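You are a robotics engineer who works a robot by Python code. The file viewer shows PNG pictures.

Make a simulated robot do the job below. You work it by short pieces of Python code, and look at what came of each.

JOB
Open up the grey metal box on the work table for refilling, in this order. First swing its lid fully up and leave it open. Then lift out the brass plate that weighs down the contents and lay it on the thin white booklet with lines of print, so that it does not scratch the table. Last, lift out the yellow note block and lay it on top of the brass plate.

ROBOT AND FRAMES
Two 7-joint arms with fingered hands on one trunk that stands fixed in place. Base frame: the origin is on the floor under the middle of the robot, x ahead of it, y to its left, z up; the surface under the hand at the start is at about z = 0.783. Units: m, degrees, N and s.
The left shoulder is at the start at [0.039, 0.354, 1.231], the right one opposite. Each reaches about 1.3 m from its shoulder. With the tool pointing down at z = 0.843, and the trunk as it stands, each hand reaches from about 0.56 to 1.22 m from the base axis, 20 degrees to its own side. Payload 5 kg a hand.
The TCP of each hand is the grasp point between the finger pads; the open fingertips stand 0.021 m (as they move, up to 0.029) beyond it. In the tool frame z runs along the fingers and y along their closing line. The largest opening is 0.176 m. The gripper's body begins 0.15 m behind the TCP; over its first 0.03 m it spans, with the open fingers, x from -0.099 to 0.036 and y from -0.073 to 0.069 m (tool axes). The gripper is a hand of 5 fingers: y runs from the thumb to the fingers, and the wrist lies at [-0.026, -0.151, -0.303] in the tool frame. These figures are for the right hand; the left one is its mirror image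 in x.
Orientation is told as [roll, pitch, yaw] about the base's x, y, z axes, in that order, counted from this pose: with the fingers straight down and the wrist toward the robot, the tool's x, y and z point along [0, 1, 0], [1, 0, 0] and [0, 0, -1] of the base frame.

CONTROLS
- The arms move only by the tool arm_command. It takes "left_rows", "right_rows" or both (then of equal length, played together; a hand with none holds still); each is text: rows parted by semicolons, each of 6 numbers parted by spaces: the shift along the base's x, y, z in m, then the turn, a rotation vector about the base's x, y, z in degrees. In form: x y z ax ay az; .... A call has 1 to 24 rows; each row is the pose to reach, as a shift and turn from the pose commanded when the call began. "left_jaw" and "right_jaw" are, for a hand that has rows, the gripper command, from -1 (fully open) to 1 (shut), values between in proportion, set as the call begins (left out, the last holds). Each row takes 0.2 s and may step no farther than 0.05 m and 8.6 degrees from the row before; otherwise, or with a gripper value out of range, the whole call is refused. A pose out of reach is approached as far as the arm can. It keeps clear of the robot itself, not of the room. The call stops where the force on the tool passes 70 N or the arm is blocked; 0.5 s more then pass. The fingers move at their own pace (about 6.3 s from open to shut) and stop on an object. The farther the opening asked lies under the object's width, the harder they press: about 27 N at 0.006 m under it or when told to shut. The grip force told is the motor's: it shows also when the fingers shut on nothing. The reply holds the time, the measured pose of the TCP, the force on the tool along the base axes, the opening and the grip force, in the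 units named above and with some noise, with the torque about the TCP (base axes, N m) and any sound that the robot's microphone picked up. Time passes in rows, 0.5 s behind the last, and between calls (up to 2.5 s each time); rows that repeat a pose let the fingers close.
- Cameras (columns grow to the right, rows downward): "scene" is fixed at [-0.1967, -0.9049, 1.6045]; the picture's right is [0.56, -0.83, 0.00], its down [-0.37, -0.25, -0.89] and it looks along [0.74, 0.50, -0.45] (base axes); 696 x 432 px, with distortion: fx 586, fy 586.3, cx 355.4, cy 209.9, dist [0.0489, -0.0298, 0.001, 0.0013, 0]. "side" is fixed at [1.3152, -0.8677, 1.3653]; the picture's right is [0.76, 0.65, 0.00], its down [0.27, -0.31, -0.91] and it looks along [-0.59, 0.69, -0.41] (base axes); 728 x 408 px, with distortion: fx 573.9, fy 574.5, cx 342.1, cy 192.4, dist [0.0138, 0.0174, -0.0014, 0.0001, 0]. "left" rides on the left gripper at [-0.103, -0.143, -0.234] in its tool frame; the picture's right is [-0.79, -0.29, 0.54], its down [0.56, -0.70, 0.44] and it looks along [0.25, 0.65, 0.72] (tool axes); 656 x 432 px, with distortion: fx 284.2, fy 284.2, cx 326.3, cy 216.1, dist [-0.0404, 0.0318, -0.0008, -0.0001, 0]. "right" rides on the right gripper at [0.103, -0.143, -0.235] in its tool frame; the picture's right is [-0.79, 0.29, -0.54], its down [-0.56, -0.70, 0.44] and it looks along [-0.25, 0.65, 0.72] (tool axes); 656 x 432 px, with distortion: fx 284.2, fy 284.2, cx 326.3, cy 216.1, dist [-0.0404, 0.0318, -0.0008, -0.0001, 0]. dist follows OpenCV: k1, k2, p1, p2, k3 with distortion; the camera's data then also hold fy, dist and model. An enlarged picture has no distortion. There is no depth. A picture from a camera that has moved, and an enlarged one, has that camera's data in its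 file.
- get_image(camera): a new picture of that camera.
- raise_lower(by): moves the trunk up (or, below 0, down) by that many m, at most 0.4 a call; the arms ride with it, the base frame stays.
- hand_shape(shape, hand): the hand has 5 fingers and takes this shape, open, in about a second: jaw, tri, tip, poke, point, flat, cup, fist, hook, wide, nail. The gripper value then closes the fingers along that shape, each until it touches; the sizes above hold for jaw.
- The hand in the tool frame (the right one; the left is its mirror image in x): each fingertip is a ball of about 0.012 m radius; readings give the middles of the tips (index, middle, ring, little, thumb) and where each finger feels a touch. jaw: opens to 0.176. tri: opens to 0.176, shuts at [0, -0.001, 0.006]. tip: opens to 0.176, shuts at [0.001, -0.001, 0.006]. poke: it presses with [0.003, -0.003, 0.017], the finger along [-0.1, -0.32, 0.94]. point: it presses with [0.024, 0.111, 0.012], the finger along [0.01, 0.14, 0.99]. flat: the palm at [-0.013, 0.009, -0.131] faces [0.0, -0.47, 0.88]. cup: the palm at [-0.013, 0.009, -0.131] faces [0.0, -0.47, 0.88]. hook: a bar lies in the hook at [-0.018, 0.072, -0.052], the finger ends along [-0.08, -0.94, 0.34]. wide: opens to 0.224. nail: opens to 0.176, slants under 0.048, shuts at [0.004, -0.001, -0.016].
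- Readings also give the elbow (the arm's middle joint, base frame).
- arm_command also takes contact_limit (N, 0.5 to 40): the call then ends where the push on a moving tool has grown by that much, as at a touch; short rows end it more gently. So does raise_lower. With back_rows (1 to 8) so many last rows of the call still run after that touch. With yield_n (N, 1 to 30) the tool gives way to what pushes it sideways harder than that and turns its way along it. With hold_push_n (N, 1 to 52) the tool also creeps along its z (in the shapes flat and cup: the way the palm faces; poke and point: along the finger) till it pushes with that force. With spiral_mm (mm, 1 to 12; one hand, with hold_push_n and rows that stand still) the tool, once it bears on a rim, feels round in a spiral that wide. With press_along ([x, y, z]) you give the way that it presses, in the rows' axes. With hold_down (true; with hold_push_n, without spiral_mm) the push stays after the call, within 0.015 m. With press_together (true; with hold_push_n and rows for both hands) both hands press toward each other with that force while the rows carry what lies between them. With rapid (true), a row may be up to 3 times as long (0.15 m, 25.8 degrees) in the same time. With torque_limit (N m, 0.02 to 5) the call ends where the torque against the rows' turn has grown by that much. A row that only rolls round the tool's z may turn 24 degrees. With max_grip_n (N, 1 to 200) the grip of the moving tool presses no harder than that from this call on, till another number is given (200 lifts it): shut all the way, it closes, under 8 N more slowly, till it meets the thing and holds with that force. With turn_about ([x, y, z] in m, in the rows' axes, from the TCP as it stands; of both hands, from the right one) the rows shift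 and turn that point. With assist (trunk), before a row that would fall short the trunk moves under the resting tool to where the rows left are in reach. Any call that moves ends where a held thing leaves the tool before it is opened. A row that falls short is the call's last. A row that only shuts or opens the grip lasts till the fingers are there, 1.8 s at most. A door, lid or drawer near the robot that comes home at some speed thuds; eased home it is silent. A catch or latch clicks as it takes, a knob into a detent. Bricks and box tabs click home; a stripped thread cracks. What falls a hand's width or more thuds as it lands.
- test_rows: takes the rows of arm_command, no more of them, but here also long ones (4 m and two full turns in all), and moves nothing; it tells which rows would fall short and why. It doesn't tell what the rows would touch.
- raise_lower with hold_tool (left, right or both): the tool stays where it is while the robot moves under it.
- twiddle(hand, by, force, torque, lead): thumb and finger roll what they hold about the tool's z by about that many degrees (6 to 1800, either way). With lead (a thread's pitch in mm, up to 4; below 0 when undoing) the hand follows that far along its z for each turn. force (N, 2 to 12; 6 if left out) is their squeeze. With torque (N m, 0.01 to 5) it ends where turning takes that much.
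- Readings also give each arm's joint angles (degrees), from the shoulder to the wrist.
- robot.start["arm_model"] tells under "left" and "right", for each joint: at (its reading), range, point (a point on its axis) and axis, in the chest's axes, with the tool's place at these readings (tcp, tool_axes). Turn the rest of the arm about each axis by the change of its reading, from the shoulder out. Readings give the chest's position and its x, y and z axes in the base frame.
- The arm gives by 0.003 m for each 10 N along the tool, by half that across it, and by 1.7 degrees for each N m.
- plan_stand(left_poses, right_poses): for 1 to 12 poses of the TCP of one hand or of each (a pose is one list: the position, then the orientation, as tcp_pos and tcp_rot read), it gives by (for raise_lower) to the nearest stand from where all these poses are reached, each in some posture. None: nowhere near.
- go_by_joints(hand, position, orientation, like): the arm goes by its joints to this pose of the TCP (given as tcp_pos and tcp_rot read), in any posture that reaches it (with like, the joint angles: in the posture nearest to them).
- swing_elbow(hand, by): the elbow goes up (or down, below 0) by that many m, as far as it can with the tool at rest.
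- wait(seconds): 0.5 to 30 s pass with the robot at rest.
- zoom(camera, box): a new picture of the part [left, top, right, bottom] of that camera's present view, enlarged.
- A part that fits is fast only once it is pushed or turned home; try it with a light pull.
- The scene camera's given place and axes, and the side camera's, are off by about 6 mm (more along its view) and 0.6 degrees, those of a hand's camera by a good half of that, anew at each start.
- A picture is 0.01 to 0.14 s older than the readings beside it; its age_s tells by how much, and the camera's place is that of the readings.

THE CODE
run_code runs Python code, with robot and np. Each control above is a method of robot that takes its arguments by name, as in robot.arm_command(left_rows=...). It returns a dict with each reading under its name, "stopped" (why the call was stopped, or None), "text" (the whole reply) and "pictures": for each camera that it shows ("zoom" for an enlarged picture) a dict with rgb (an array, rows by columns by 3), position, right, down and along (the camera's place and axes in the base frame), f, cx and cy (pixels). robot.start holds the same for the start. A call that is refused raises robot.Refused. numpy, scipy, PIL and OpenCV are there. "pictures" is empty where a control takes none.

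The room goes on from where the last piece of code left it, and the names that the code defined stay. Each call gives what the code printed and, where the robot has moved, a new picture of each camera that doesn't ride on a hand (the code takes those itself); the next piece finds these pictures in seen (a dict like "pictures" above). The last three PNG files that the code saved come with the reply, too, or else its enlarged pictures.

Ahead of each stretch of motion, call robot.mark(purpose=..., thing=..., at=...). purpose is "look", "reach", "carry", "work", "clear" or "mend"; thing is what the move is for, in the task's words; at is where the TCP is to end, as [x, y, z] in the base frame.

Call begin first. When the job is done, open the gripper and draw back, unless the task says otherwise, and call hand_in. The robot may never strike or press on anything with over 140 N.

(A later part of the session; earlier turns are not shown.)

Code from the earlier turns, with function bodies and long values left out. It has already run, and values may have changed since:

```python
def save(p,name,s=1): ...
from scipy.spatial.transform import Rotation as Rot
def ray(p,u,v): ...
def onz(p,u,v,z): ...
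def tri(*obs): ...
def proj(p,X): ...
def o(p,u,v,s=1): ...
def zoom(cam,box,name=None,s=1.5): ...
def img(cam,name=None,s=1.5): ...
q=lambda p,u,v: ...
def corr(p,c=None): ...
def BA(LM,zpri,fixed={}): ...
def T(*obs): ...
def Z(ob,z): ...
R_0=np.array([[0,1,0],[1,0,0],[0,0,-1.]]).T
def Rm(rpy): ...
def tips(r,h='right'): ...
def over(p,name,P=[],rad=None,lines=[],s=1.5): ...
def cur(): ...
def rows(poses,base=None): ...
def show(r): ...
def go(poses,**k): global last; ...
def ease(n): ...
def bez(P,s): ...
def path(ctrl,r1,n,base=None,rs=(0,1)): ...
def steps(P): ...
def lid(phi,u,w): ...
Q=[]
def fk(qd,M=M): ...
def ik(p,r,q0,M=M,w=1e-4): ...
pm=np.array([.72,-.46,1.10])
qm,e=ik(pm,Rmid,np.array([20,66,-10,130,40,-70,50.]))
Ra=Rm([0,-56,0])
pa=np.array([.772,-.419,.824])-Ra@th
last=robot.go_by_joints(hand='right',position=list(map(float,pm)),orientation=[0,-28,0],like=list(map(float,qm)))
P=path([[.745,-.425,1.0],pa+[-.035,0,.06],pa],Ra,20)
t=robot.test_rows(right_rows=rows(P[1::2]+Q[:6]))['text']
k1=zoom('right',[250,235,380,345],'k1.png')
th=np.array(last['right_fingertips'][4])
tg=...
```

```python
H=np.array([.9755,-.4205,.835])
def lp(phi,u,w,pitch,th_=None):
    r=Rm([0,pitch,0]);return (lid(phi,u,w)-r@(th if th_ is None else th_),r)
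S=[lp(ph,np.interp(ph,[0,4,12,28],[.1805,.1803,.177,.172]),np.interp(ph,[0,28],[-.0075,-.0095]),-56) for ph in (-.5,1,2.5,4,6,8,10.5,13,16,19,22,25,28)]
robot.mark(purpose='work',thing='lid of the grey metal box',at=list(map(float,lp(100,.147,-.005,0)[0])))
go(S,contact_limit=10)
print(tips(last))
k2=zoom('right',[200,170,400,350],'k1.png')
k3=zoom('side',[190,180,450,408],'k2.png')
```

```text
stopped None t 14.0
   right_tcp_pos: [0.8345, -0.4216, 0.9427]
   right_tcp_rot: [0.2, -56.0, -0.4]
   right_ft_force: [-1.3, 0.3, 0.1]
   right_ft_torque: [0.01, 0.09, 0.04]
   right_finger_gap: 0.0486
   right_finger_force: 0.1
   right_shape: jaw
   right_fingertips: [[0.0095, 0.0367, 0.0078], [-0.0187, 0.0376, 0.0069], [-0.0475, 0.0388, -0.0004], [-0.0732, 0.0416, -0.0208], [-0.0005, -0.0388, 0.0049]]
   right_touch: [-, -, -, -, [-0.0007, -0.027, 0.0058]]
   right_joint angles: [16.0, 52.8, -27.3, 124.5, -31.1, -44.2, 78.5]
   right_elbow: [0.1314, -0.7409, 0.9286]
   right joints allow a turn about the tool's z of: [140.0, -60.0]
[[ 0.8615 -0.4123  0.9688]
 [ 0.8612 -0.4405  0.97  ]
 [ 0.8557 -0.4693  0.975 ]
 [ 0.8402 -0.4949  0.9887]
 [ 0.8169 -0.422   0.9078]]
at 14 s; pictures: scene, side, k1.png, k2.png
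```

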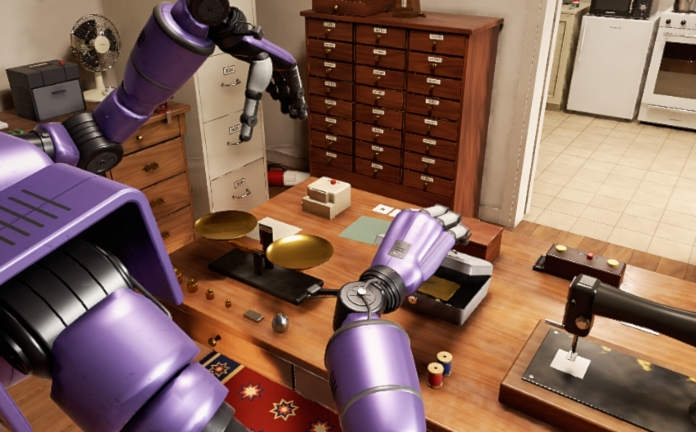

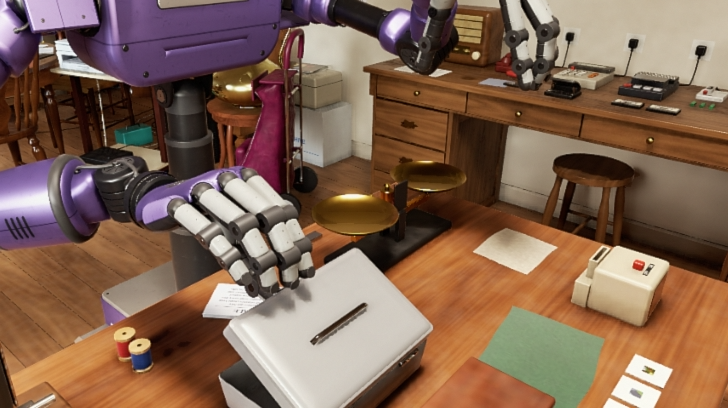

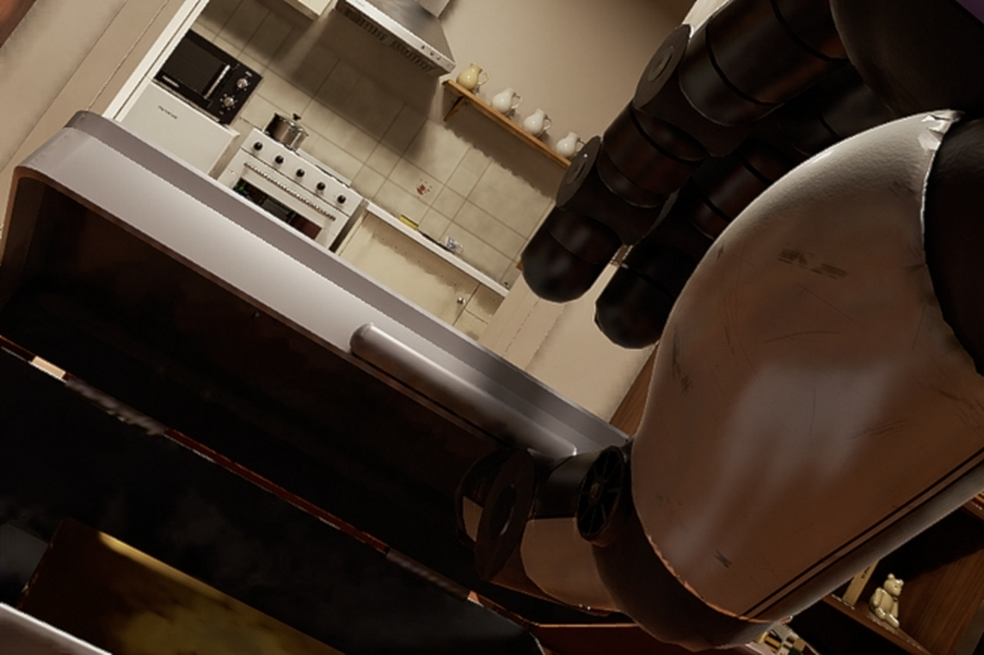

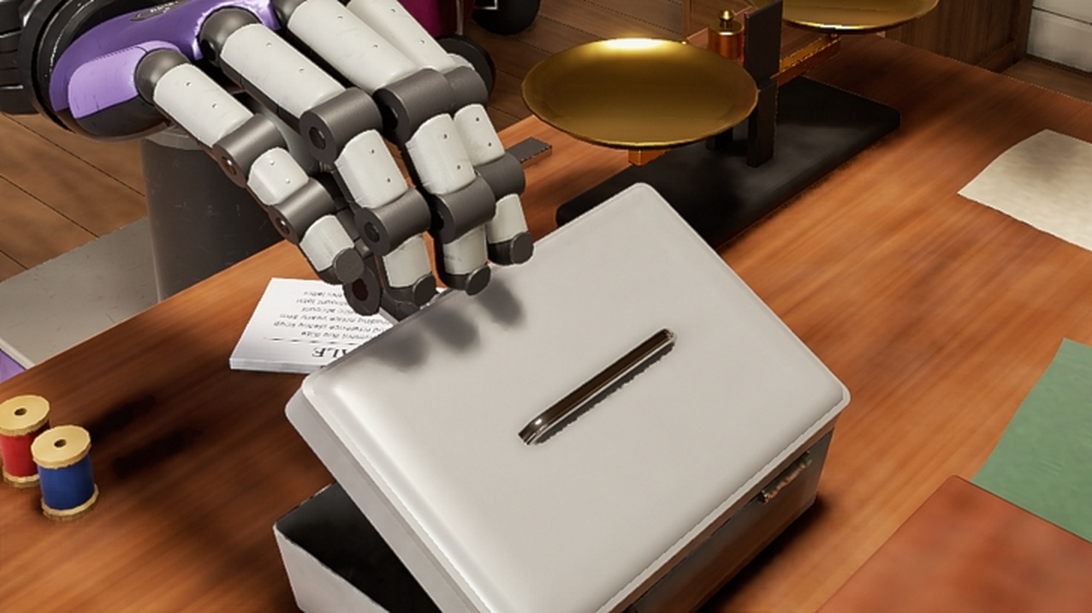

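```python
phs=28+(86-28)*ease(18)
S=[lp(ph,np.interp(ph,[28,45,72],[.172,.166,.152]),np.interp(ph,[28,45,72],[-.0095,-.013,-.010]),np.interp(ph,[28,36,86],[-56,-52,-6])) for ph in phs]
print(steps(S),robot.test_rows(right_rows=rows(S+[lp(100,.152,-.01,2),lp(115,.150,-.01,5)]))['text'])
go(S,right_jaw=1-2*.036/.176)
print(tips(last))
R2=img('right','r.png')
k3=zoom('side',[230,130,560,408],'k2.png')
```

```text
(np.float64(0.01350512881262205), np.float64(3.9363934426229603)) every row is in reach
right fingertips at the last pose, as now bent (base frame): [[1.106, -0.411, 0.965], [1.107, -0.44, 0.965], [1.109, -0.469, 0.972], [1.113, -0.495, 0.993], [1.031, -0.42, 0.974]]
stopped stopped in row 9 (right hand): the held thing left the tool; the commanded pose is now the measured one t 16.6
   right_tcp_pos: [0.9053, -0.421, 0.9839]
   right_tcp_rot: [0.1, -34.5, 0.0]
   right_ft_force: [0.7, 0.1, -1.0]
   right_ft_torque: [0.0, 0.11, 0.05]
   right_finger_gap: 0.0356
   right_finger_force: 0.1
   right_shape: jaw
   right_fingertips: [[0.0099, 0.0297, 0.007], [-0.0188, 0.0301, 0.0065], [-0.0483, 0.0305, 0.0002], [-0.0745, 0.035, -0.0206], [-0.0002, -0.0338, 0.0062]]
   right_touch: [-, -, -, -, [-0.0002, -0.025, -0.0056]]
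   right_joint angles: [47.0, 55.0, -39.9, 116.9, 15.5, -58.6, 55.0]
   right_elbow: [0.2671, -0.7512, 1.029]
   right joints allow a turn about the tool's z of: [130.0, -220.0]
   stopped in row 9 (right hand): the held thing left the tool; the commanded pose is now the measured one
[[ 0.9337 -0.4111  0.995 ]
 [ 0.9338 -0.4398  0.9956]
 [ 0.9306 -0.4693  1.0009]
 [ 0.9226 -0.4955  1.0206]
 [ 0.881  -0.4212  0.9596]]
at 17 s; pictures: scene, side, r.png, k2.png
```

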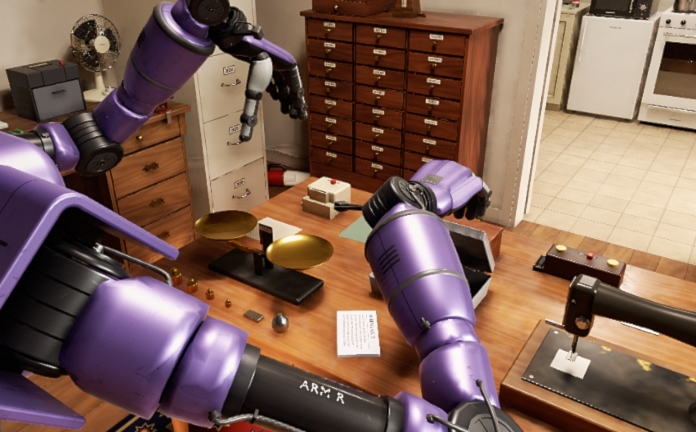

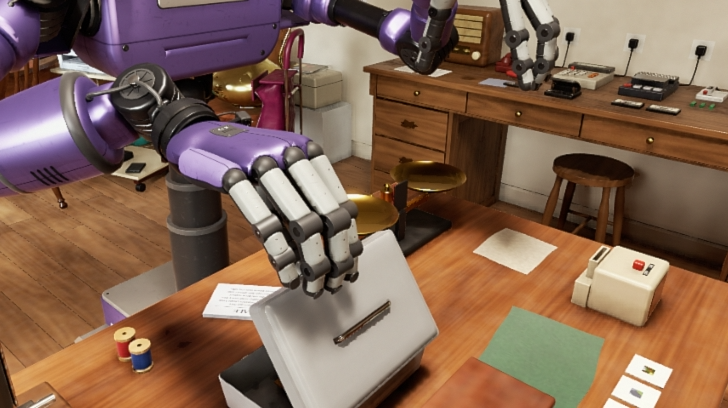

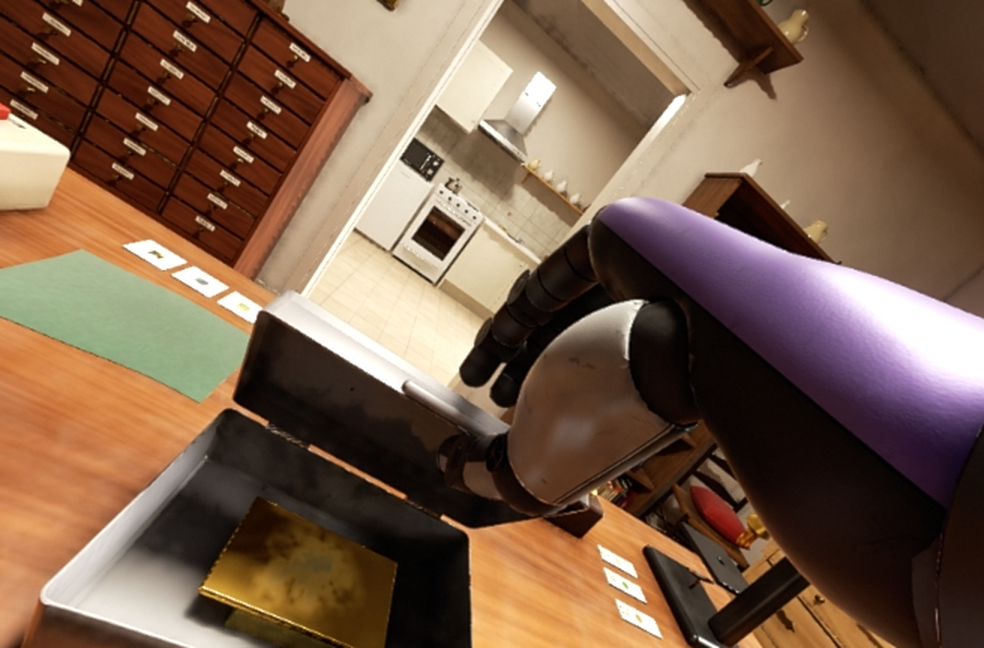

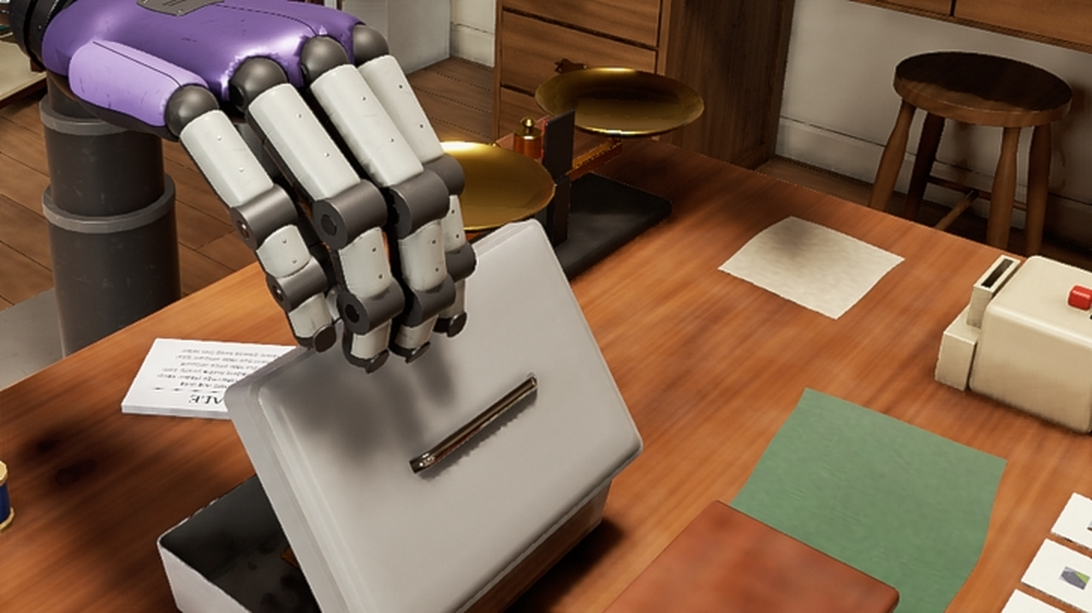

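```python
m1=zoom('right',[110,310,290,432],'m1.png')
th=np.array([0,-.033,.006])
phs=56.5+(87-56.5)*ease(11)
S=[lp(ph,np.interp(ph,[56,72],[.156,.152]),np.interp(ph,[56,72],[-.0105,-.010]),np.interp(ph,[56.5,87],[-34.5,-5])) for ph in phs]
print(steps(S))
go(S)
print(tips(last))
R3=img('right','r.png')
k3=zoom('side',[230,130,560,408],'k2.png')
```

```text
(np.float64(0.010687244942946768), np.float64(3.565934065934071))
stopped None t 19.9
   right_tcp_pos: [0.9876, -0.4204, 0.9959]
   right_tcp_rot: [0.1, -5.2, 0.2]
   right_ft_force: [1.5, 0.5, -0.4]
   right_ft_torque: [0.0, -0.02, 0.0]
   right_finger_gap: 0.0356
   right_finger_force: 0.1
   right_shape: jaw
   right_fingertips: [[0.0098, 0.0309, 0.0072], [-0.019, 0.0307, 0.0068], [-0.0483, 0.0305, 0.0002], [-0.0745, 0.035, -0.0206], [0.0002, -0.0316, 0.0048]]
   right_touch: [[0.0101, 0.0192, 0.0064], -, -, -, -]
   right_joint angles: [72.6, 39.4, -46.5, 84.3, 46.1, -78.8, 30.1]
   right_elbow: [0.4214, -0.6506, 1.1062]
   right joints allow a turn about the tool's z of: [110.0, -80.0]
[[ 1.019  -0.4105  0.9915]
 [ 1.0189 -0.4393  0.9919]
 [ 1.0182 -0.4686  0.9984]
 [ 1.0209 -0.4948  1.0195]
 [ 0.9566 -0.4203  0.9883]]
at 20 s; pictures: scene, side, m1.png, r.png, k2.png
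```

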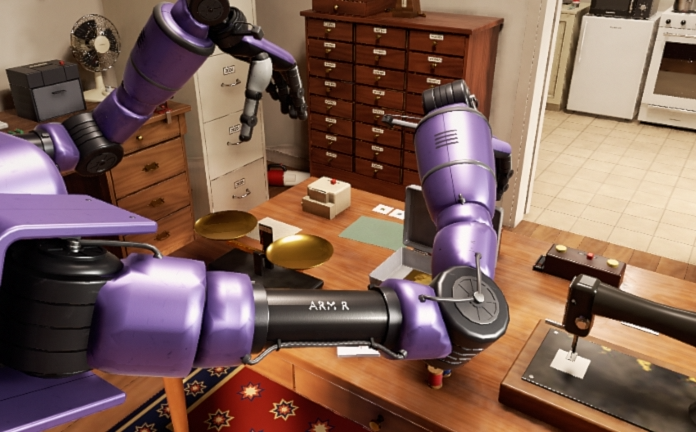

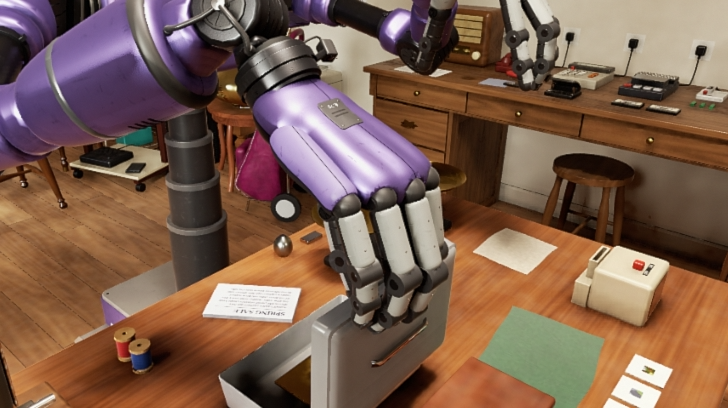

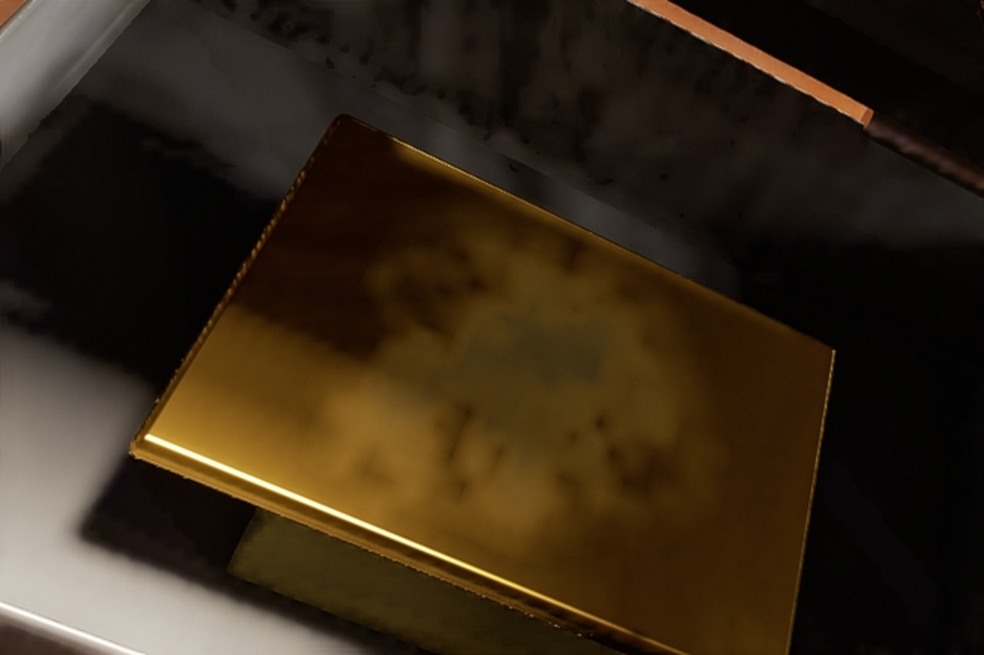

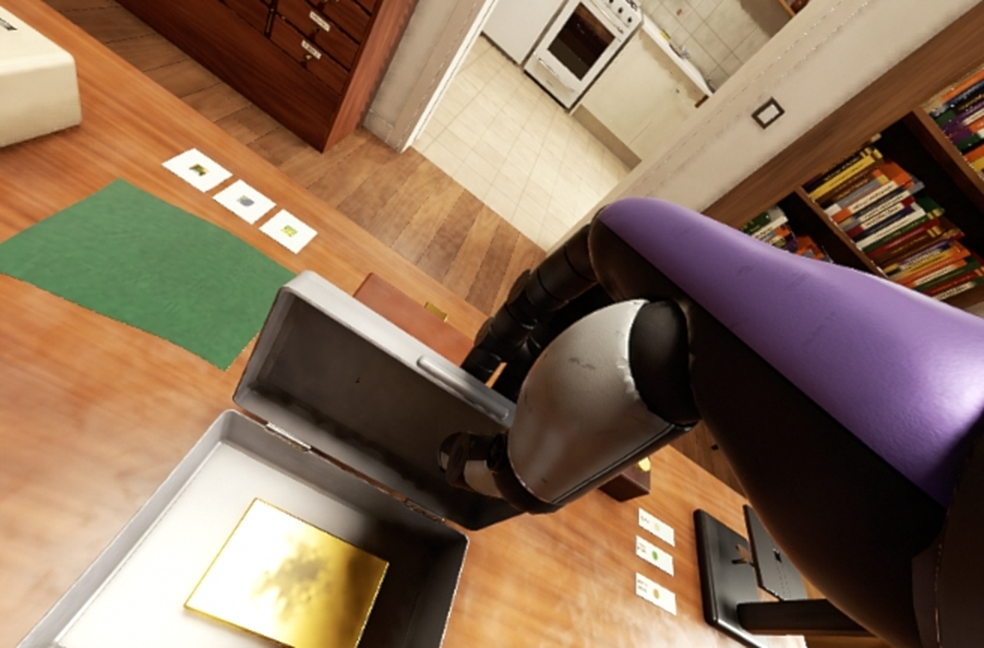

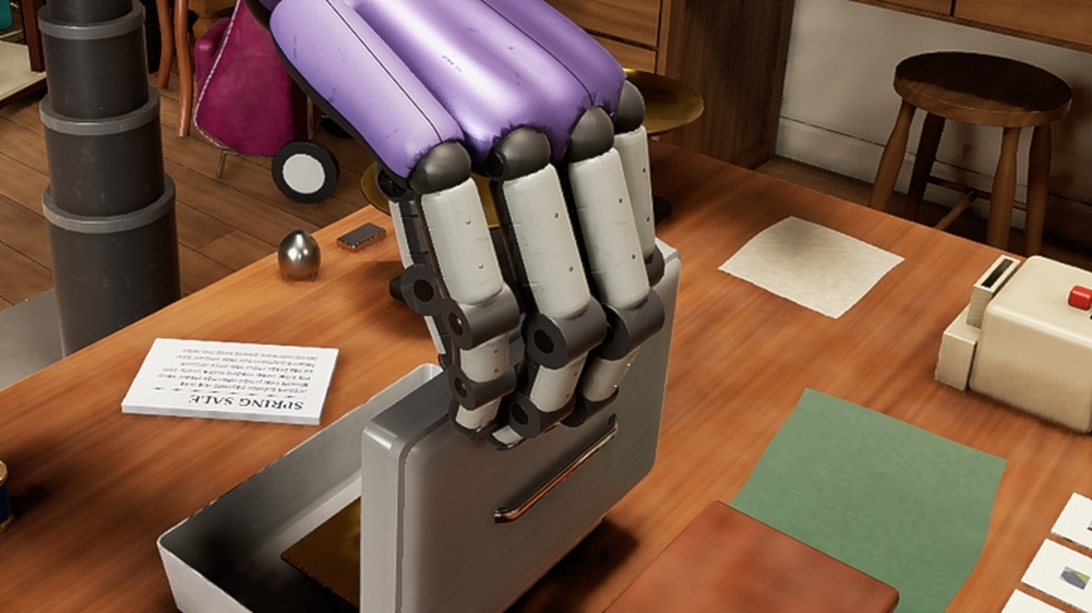

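```python
m2=zoom('right',[100,312,280,432],'m2.png')
m3=zoom('side',[210,315,350,408],'m3.png')
m4=zoom('left',[520,130,656,270],'m4.png')
```

```text
at 20 s; pictures: m2.png, m3.png, m4.png
```

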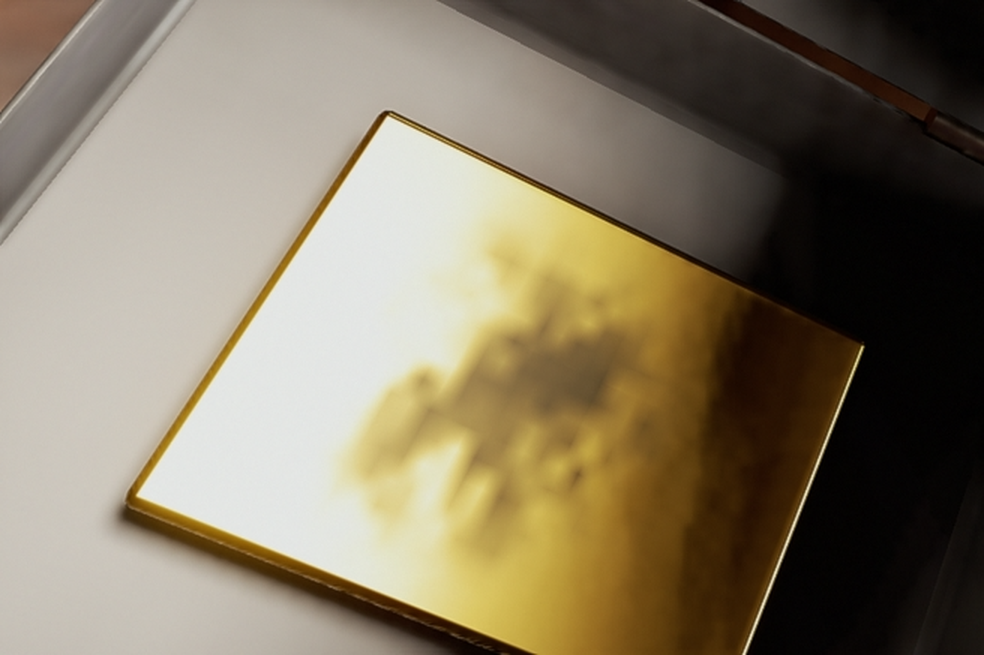

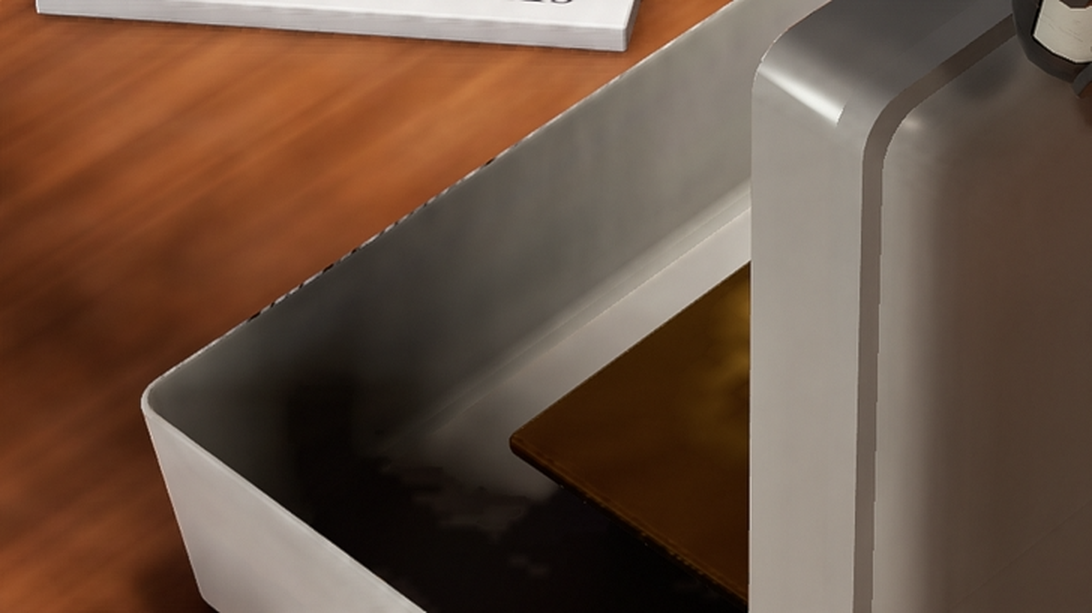

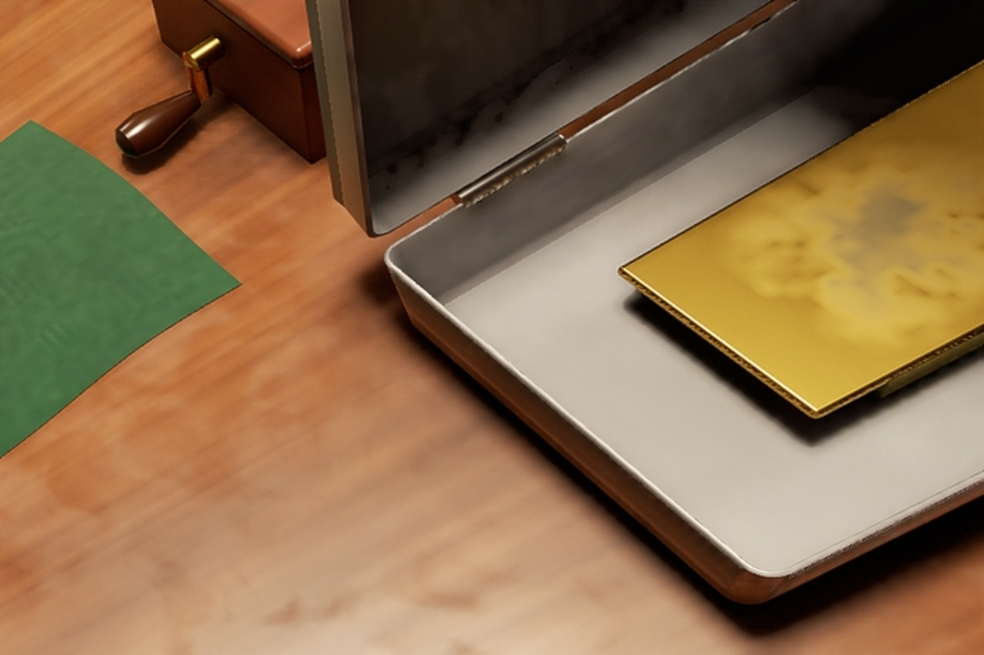

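```python
pBL=T(q(m1,341,115),q(m2,386,111),q(m4,618,269));print('BL',pBL)
pFL=T(q(m1,134,440),q(m2,127,497),q(m4,816,414));print('FL',pFL)
print('BR',T(q(m1,836,350),q(m2,866,344)))
zt=(pBL[0][2]+pFL[0][2])/2
print('BR',Z(q(m1,836,350),zt),Z(q(m2,866,344),zt),'FR',Z(q(m3,508,436),zt))
print('block corner',T(q(m1,227,572),q(m4,882,398)))
for z in (.8,.802,.804,.806): print('plate bottom FL',Z(q(m1,131,454),z))
print('rim',Z(q(m4,384,254),.835),Z(q(m4,766,578),.835),Z(q(m3,141,400),.835),Z(q(R3,227,409),.835),Z(q(R3,468,534),.835))
```

```text
BL (array([ 0.9305, -0.333 ,  0.8125]), array([0.0015, 0.0004, 0.0017]))
FL (array([ 0.8531, -0.333 ,  0.8123]), array([0.0014, 0.0009, 0.0021]))
BR (array([ 0.9306, -0.4597,  0.8154]), array([0.0006, 0.0006]))
BR [ 0.9336 -0.4618  0.8124] [ 0.9315 -0.4602  0.8124] FR [ 0.8531 -0.4619  0.8124]
block corner (array([ 0.852 , -0.359 ,  0.7932]), array([0.0017, 0.0017]))
plate bottom FL [ 0.8608 -0.3352  0.8   ]
plate bottom FL [ 0.8594 -0.3351  0.802 ]
plate bottom FL [ 0.858 -0.335  0.804]
plate bottom FL [ 0.8567 -0.3349  0.806 ]
rim [ 0.9726 -0.2741  0.835 ] [ 0.8085 -0.2738  0.835 ] [ 0.8103 -0.5193  0.835 ] [ 0.9732 -0.2739  0.835 ] [ 0.9777 -0.5169  0.835 ]
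at 20 s; pictures: none, as the robot has not moved
```

```python
n=13;S=[]
for i in range(1,n+1):
    s=i/n;ph=90.5+(114-90.5)*s
    fy=.031+min(.032,.014*.2*i)
    S.append(lp(ph,.156-.004*s,.042,-5+5*s,np.array([0,fy,.007])))
print(S[0][0],S[-1][0],steps(S))
robot.mark(purpose='work',thing='lid of the grey metal box',at=list(map(float,S[-1][0])))
go(S,right_jaw=1-2*.10/.176)
print(tips(last))
R4=img('right','r.png')
k3=zoom('side',[230,180,520,408],'k2.png')
k4=zoom('left',[480,30,656,280],'k4.png')
```

```text
[ 0.9895 -0.4205  0.9931] [ 1.0127 -0.4205  0.9638] (np.float64(0.0048342052576693835), np.float64(0.6286467580530977))
stopped None t 23.1
   right_tcp_pos: [1.0132, -0.4219, 0.9638]
   right_tcp_rot: [-0.3, 0.2, -0.2]
   right_ft_force: [0.3, 0.4, 0.3]
   right_ft_torque: [-0.1, -0.04, 0.0]
   right_finger_gap: 0.1
   right_finger_force: 0.0
   right_shape: jaw
   right_fingertips: [[0.0102, 0.0623, 0.0067], [-0.0187, 0.0625, 0.0066], [-0.0481, 0.0632, 0.0009], [-0.0745, 0.0669, -0.0211], [-0.0002, -0.0637, 0.006]]
   right_joint angles: [74.9, 34.6, -47.9, 73.7, 47.0, -79.6, 25.8]
   right_elbow: [0.4499, -0.6157, 1.1138]
   right joints allow a turn about the tool's z of: [90.0, -60.0]
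[[ 1.0755 -0.412   0.9568]
 [ 1.0756 -0.4409  0.9571]
 [ 1.0762 -0.4702  0.9629]
 [ 1.0799 -0.4965  0.9851]
 [ 0.9495 -0.4219  0.958 ]]
at 23 s; pictures: scene, side, r.png, k2.png, k4.png
```

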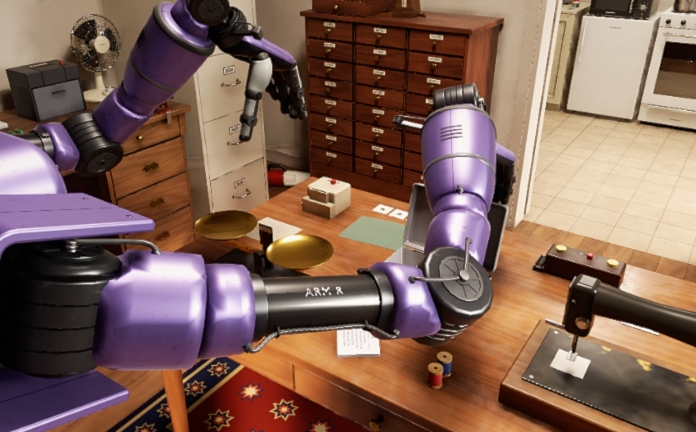

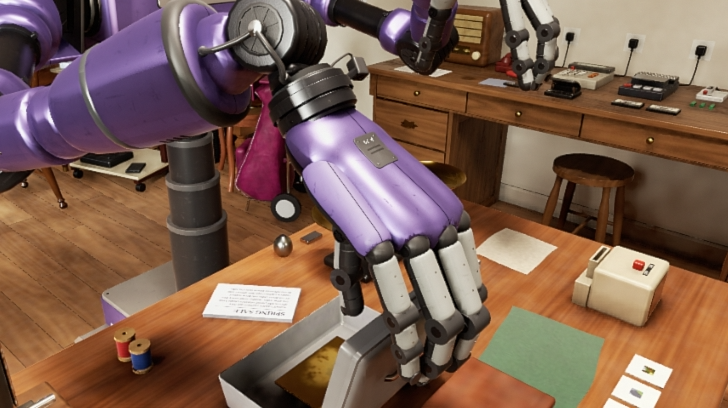

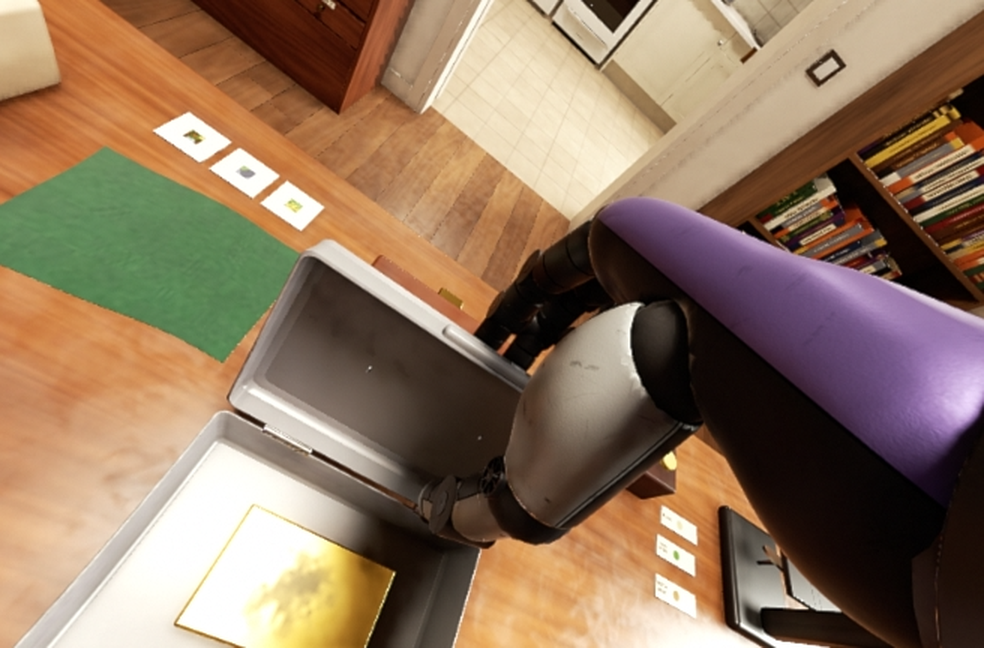

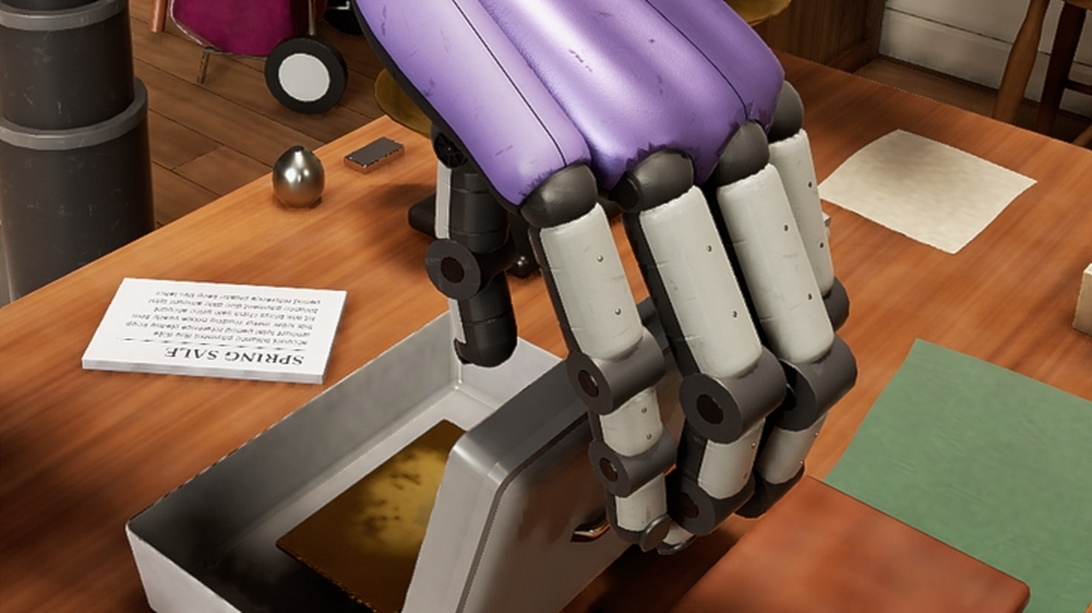

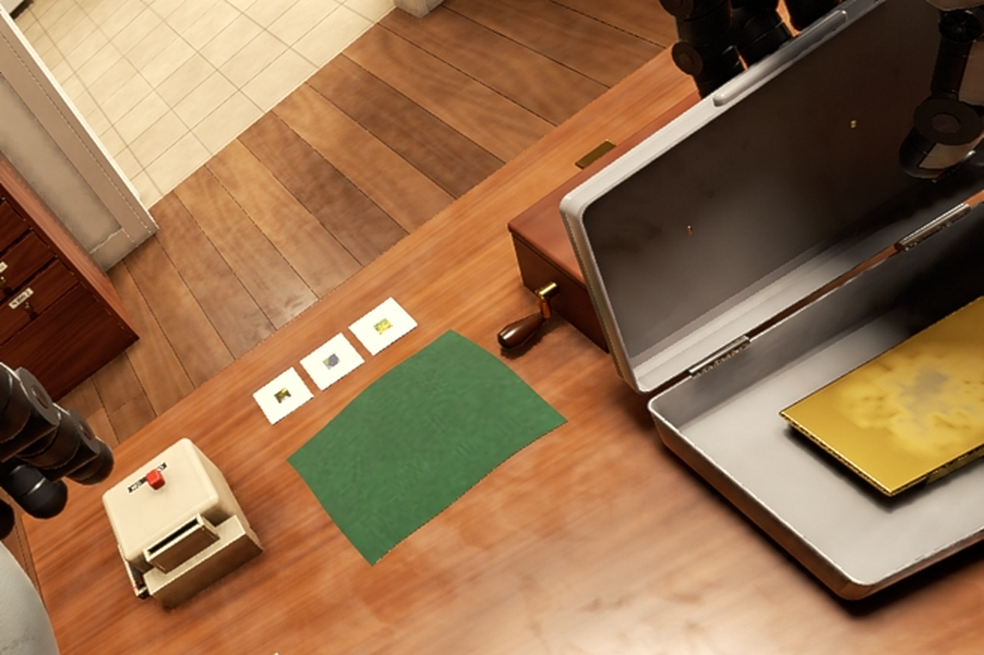

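```python
X=T(q(k4,716,99),q(R4,443,330));print(X, 'lid angle',np.degrees(np.arctan2(X[0][2]-.835,.9755-X[0][0]))-np.degrees(np.arctan2(.008,.171)))
m5=zoom('right',[100,312,280,432],'m5.png')
m6=zoom('side',[250,320,370,408],'m6.png')
m7=zoom('left',[580,160,656,240],'m7.png')
print('block corner',Z(q(m1,227,572),.785),Z(q(m4,882,398),.785))
def poly(ctrl,rots,n,base=None):
    p0,r0=base or cur()
    e0=Rot.from_matrix(r0@R_0.T).as_euler('xyz',degrees=True)
    return [(bez([p0]+list(ctrl),s),Rm(bez([e0]+list(rots),s))) for s in ease(n)]
A=poly([[1.015,-.422,1.05],[1.0,-.42,1.08],[.90,-.405,1.05]],[[0,0,0],[0,0,10],[0,0,40]],8)
B=poly([[.87,-.397,1.02],[.885,-.397,.93],[.888,-.397,.82]],[[0,0,80],[0,0,90],[0,0,90]],8,A[-1])
C=poly([[.888,-.397,.92],[.67,-.337,.93],[.666,-.337,.808]],[[0,0,90],[0,0,36],[0,0,36]],8,B[-1])
print(robot.test_rows(right_rows=rows(A+B+C))['text'])
qq=np.array(last['right_joint angles'])
for p,r in (A+B+C)[1::2]:
    qq,e=ik(p,r,qq);print(p,qq.round(0),round(e,4),fk(qq)[2][3],fk(qq)[2][5])
```

```text
(array([ 1.0242, -0.3594,  1.0058]), array([0.0017, 0.0017])) lid angle 103.23399783177055
block corner [ 0.8589 -0.3614  0.785 ] [ 0.8529 -0.3613  0.785 ]
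every row is in reach
right fingertips at the last pose, as now bent (base frame): [[0.711, -0.291, 0.801], [0.728, -0.314, 0.801], [0.746, -0.337, 0.807], [0.765, -0.357, 0.828], [0.615, -0.373, 0.801]]
[ 1.0124 -0.4217  1.0022] [ 79.  33. -48.  69.  48. -80.  23.] 0.0 [ 0.4628 -0.602   1.1308] [ 0.8626 -0.4491  1.3052]
[ 0.9948 -0.4191  1.0505] [ 81.  34. -46.  70.  54. -82.  14.] 0.0 [ 0.4608 -0.6121  1.1496] [ 0.8499 -0.4677  1.3531]
[ 0.9432 -0.4115  1.06  ] [ 78.  38. -42.  75.  66. -84.  -2.] 0.0 [ 0.4398 -0.6408  1.1396] [ 0.8203 -0.5025  1.3626]
[ 0.9   -0.405  1.05 ] [ 76.  40. -40.  79.  74. -86. -13.] 0.0 [ 0.4228 -0.6584  1.1251] [ 0.8014 -0.522   1.3526]
[ 0.8885 -0.4016  1.0302] [ 75.  38. -39.  72.  82. -89. -33.] 0.0 [ 0.432  -0.6448  1.1207] [ 0.8299 -0.543   1.3328]
[ 0.8816 -0.398   0.965 ] [ 75.  34. -39.  61.  88. -96. -59.] 0.0 [ 0.4512 -0.6118  1.1096] [ 0.8813 -0.551   1.2676]
[ 0.8858 -0.397   0.8731] [ 72.  30. -41.  53.  88. -96. -74.] 0.0 [ 0.4579 -0.587   1.0853] [ 0.9096 -0.5482  1.1757]
[ 0.888 -0.397  0.82 ] [ 70.  29. -42.  50.  87. -93. -78.] 0.0 [ 0.4563 -0.5779  1.0676] [ 0.9143 -0.5477  1.1226]
[ 0.8718 -0.3926  0.8623] [ 69.  33. -40.  59.  88. -93. -69.] 0.0 [ 0.4401 -0.6046  1.0656] [ 0.8875 -0.5447  1.1649]
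[ 0.7785 -0.367   0.8972] [ 56.  44. -34.  93.  82. -83. -31.] 0.0 [ 0.3457 -0.6898  1.0207] [ 0.7335 -0.5132  1.1998]
[ 0.6838 -0.3414  0.8582] [ 40.  50. -28. 118.  64. -78.   4.] 0.0 [ 0.2569 -0.7276  0.9779] [ 0.5853 -0.4585  1.1608]
[ 0.666 -0.337  0.808] [ 34.  51. -29. 120.  57. -75.   8.] 0.0 [ 0.2273 -0.73    0.9585] [ 0.5595 -0.4469  1.1106]
at 23 s; pictures: scene, side, m5.png, m6.png, m7.png
```

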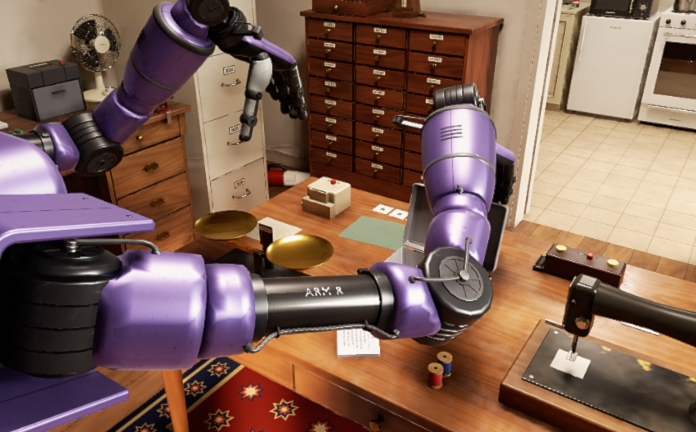

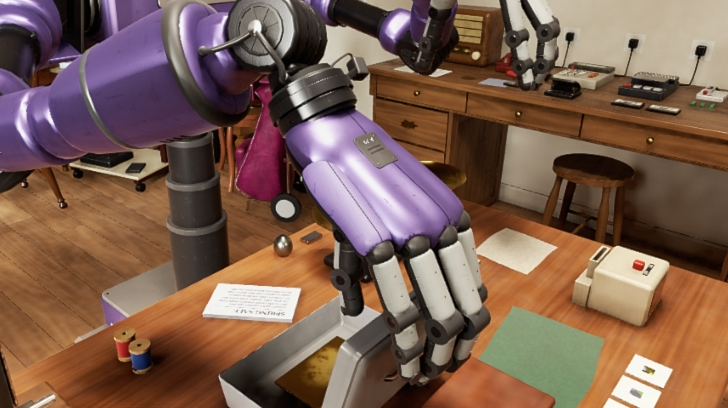

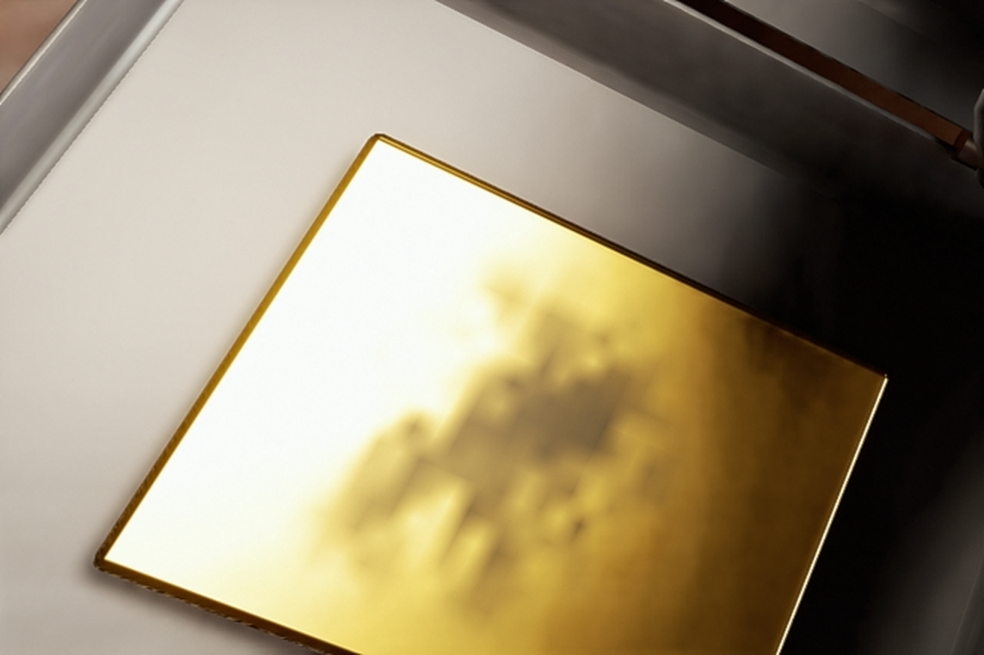

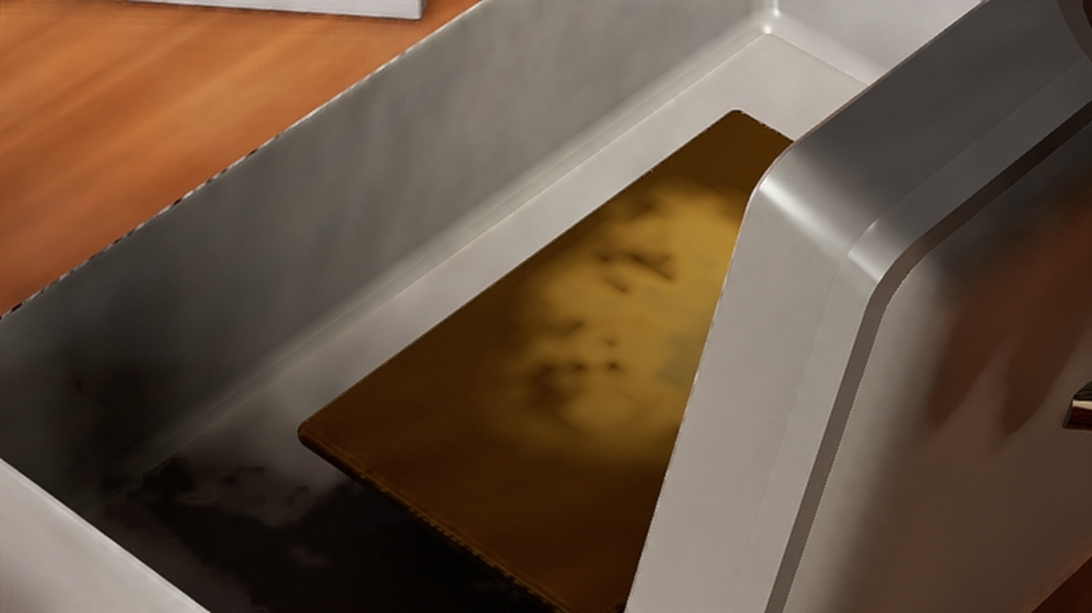

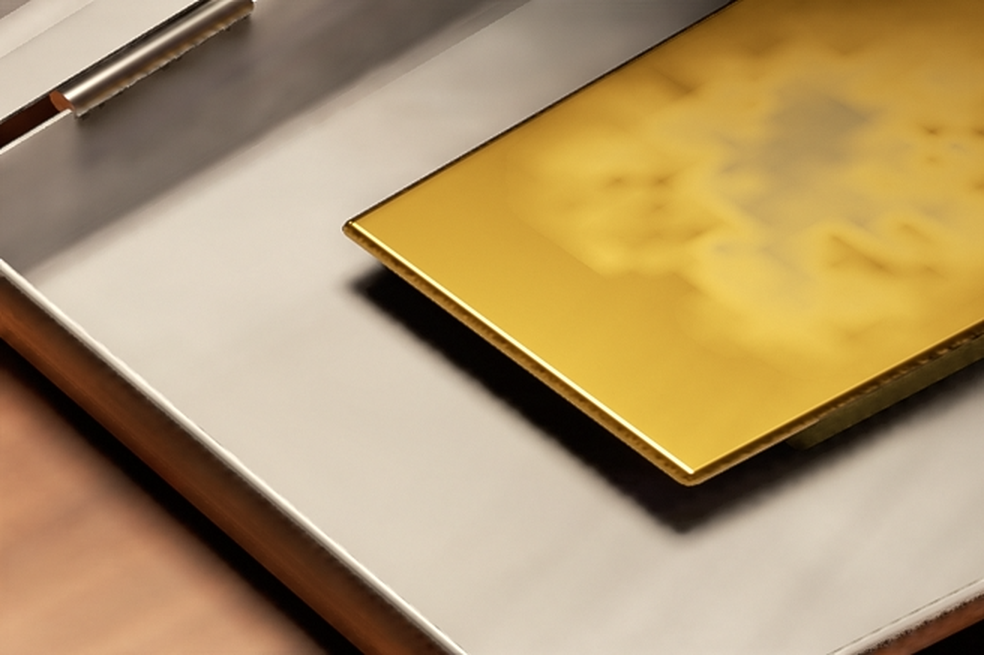

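```python
robot.mark(purpose='clear',thing='lid of the grey metal box',at=[.90,-.405,1.05])
A=poly([[1.017,-.422,1.055],[1.0,-.42,1.085],[.90,-.405,1.05]],[[0,0,0],[0,0,10],[0,0,40]],12)
print(steps(A));go(A)
if last['stopped'] is None:
    robot.mark(purpose='reach',thing='brass plate',at=[.889,-.397,.82])
    last=robot.hand_shape(shape='tri',hand='right');show(last)
    B=poly([[.875,-.398,1.03],[.885,-.398,.96],[.888,-.398,.875]],[[0,0,65],[0,0,90],[0,0,90]],13)
    print(steps(B));go(B,right_jaw=1-2*.142/.176)
    print(tips(last))
    R5=img('right','r.png')
    k3=zoom('side',[190,200,450,408],'k2.png')
    k4=zoom('left',[520,100,656,270],'k4.png')
```

```text
(np.float64(0.02336769715746538), np.float64(7.208438527498447))
stopped None t 26.0
   right_tcp_pos: [0.9015, -0.4025, 1.0503]
   right_tcp_rot: [-0.1, 0.0, 39.9]
   right_ft_force: [0.7, -0.4, -0.5]
   right_ft_torque: [0.03, 0.07, 0.06]
   right_finger_gap: 0.1002
   right_finger_force: 0.1
   right_shape: jaw
   right_fingertips: [[0.0102, 0.0623, 0.0067], [-0.0187, 0.0625, 0.0066], [-0.0481, 0.0632, 0.0009], [-0.0745, 0.0669, -0.0211], [-0.0002, -0.0637, 0.006]]
   right_joint angles: [74.8, 42.0, -40.4, 82.1, 74.9, -85.3, -11.3]
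   right_elbow: [0.4136, -0.6735, 1.1292]
   right joints allow a turn about the tool's z of: [170.0, -70.0]
stopped None t 26.9
   right_tcp_pos: [0.9008, -0.4037, 1.0507]
   right_tcp_rot: [-0.1, 0.1, 39.8]
   right_ft_force: [0.3, -0.8, 0.5]
   right_ft_torque: [-0.02, -0.05, -0.02]
   right_finger_gap: 0.1738
   right_finger_force: 0.1
   right_shape: tri
   right_fingertips: [[0.0146, 0.0995, 0.0055], [-0.0149, 0.0997, 0.0059], [-0.0445, -0.0133, -0.0892], [-0.0638, -0.0165, -0.1013], [0.0, -0.1002, 0.0034]]
   right_joint angles: [74.9, 42.0, -40.5, 82.1, 74.7, -85.5, -11.0]
   right_elbow: [0.4086, -0.6691, 1.1324]
(np.float64(0.023956664538438786), np.float64(7.424847320689873))
stopped None t 30.0
   right_tcp_pos: [0.888, -0.3973, 0.8739]
   right_tcp_rot: [0.1, -0.2, 90.2]
   right_ft_force: [0.0, -0.3, 0.2]
   right_ft_torque: [-0.03, -0.04, -0.04]
   right_finger_gap: 0.1422
   right_finger_force: 0.0
   right_shape: tri
   right_fingertips: [[0.0153, 0.0831, 0.0065], [-0.0148, 0.0832, 0.0072], [-0.0441, -0.0131, -0.0954], [-0.0637, -0.0139, -0.1078], [0.0001, -0.0848, 0.0048]]
   right_joint angles: [71.6, 32.5, -42.8, 56.2, 90.3, -95.5, -73.0]
   right_elbow: [0.4497, -0.6022, 1.0909]
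   right joints allow a turn about the tool's z of: [230.0, -30.0]
[[ 0.8724 -0.3142  0.8677]
 [ 0.9025 -0.314   0.867 ]
 [ 0.9323 -0.4106  0.9692]
 [ 0.9519 -0.4114  0.9815]
 [ 0.8882 -0.4821  0.8688]]
at 30 s; pictures: scene, side, r.png, k2.png, k4.png
```

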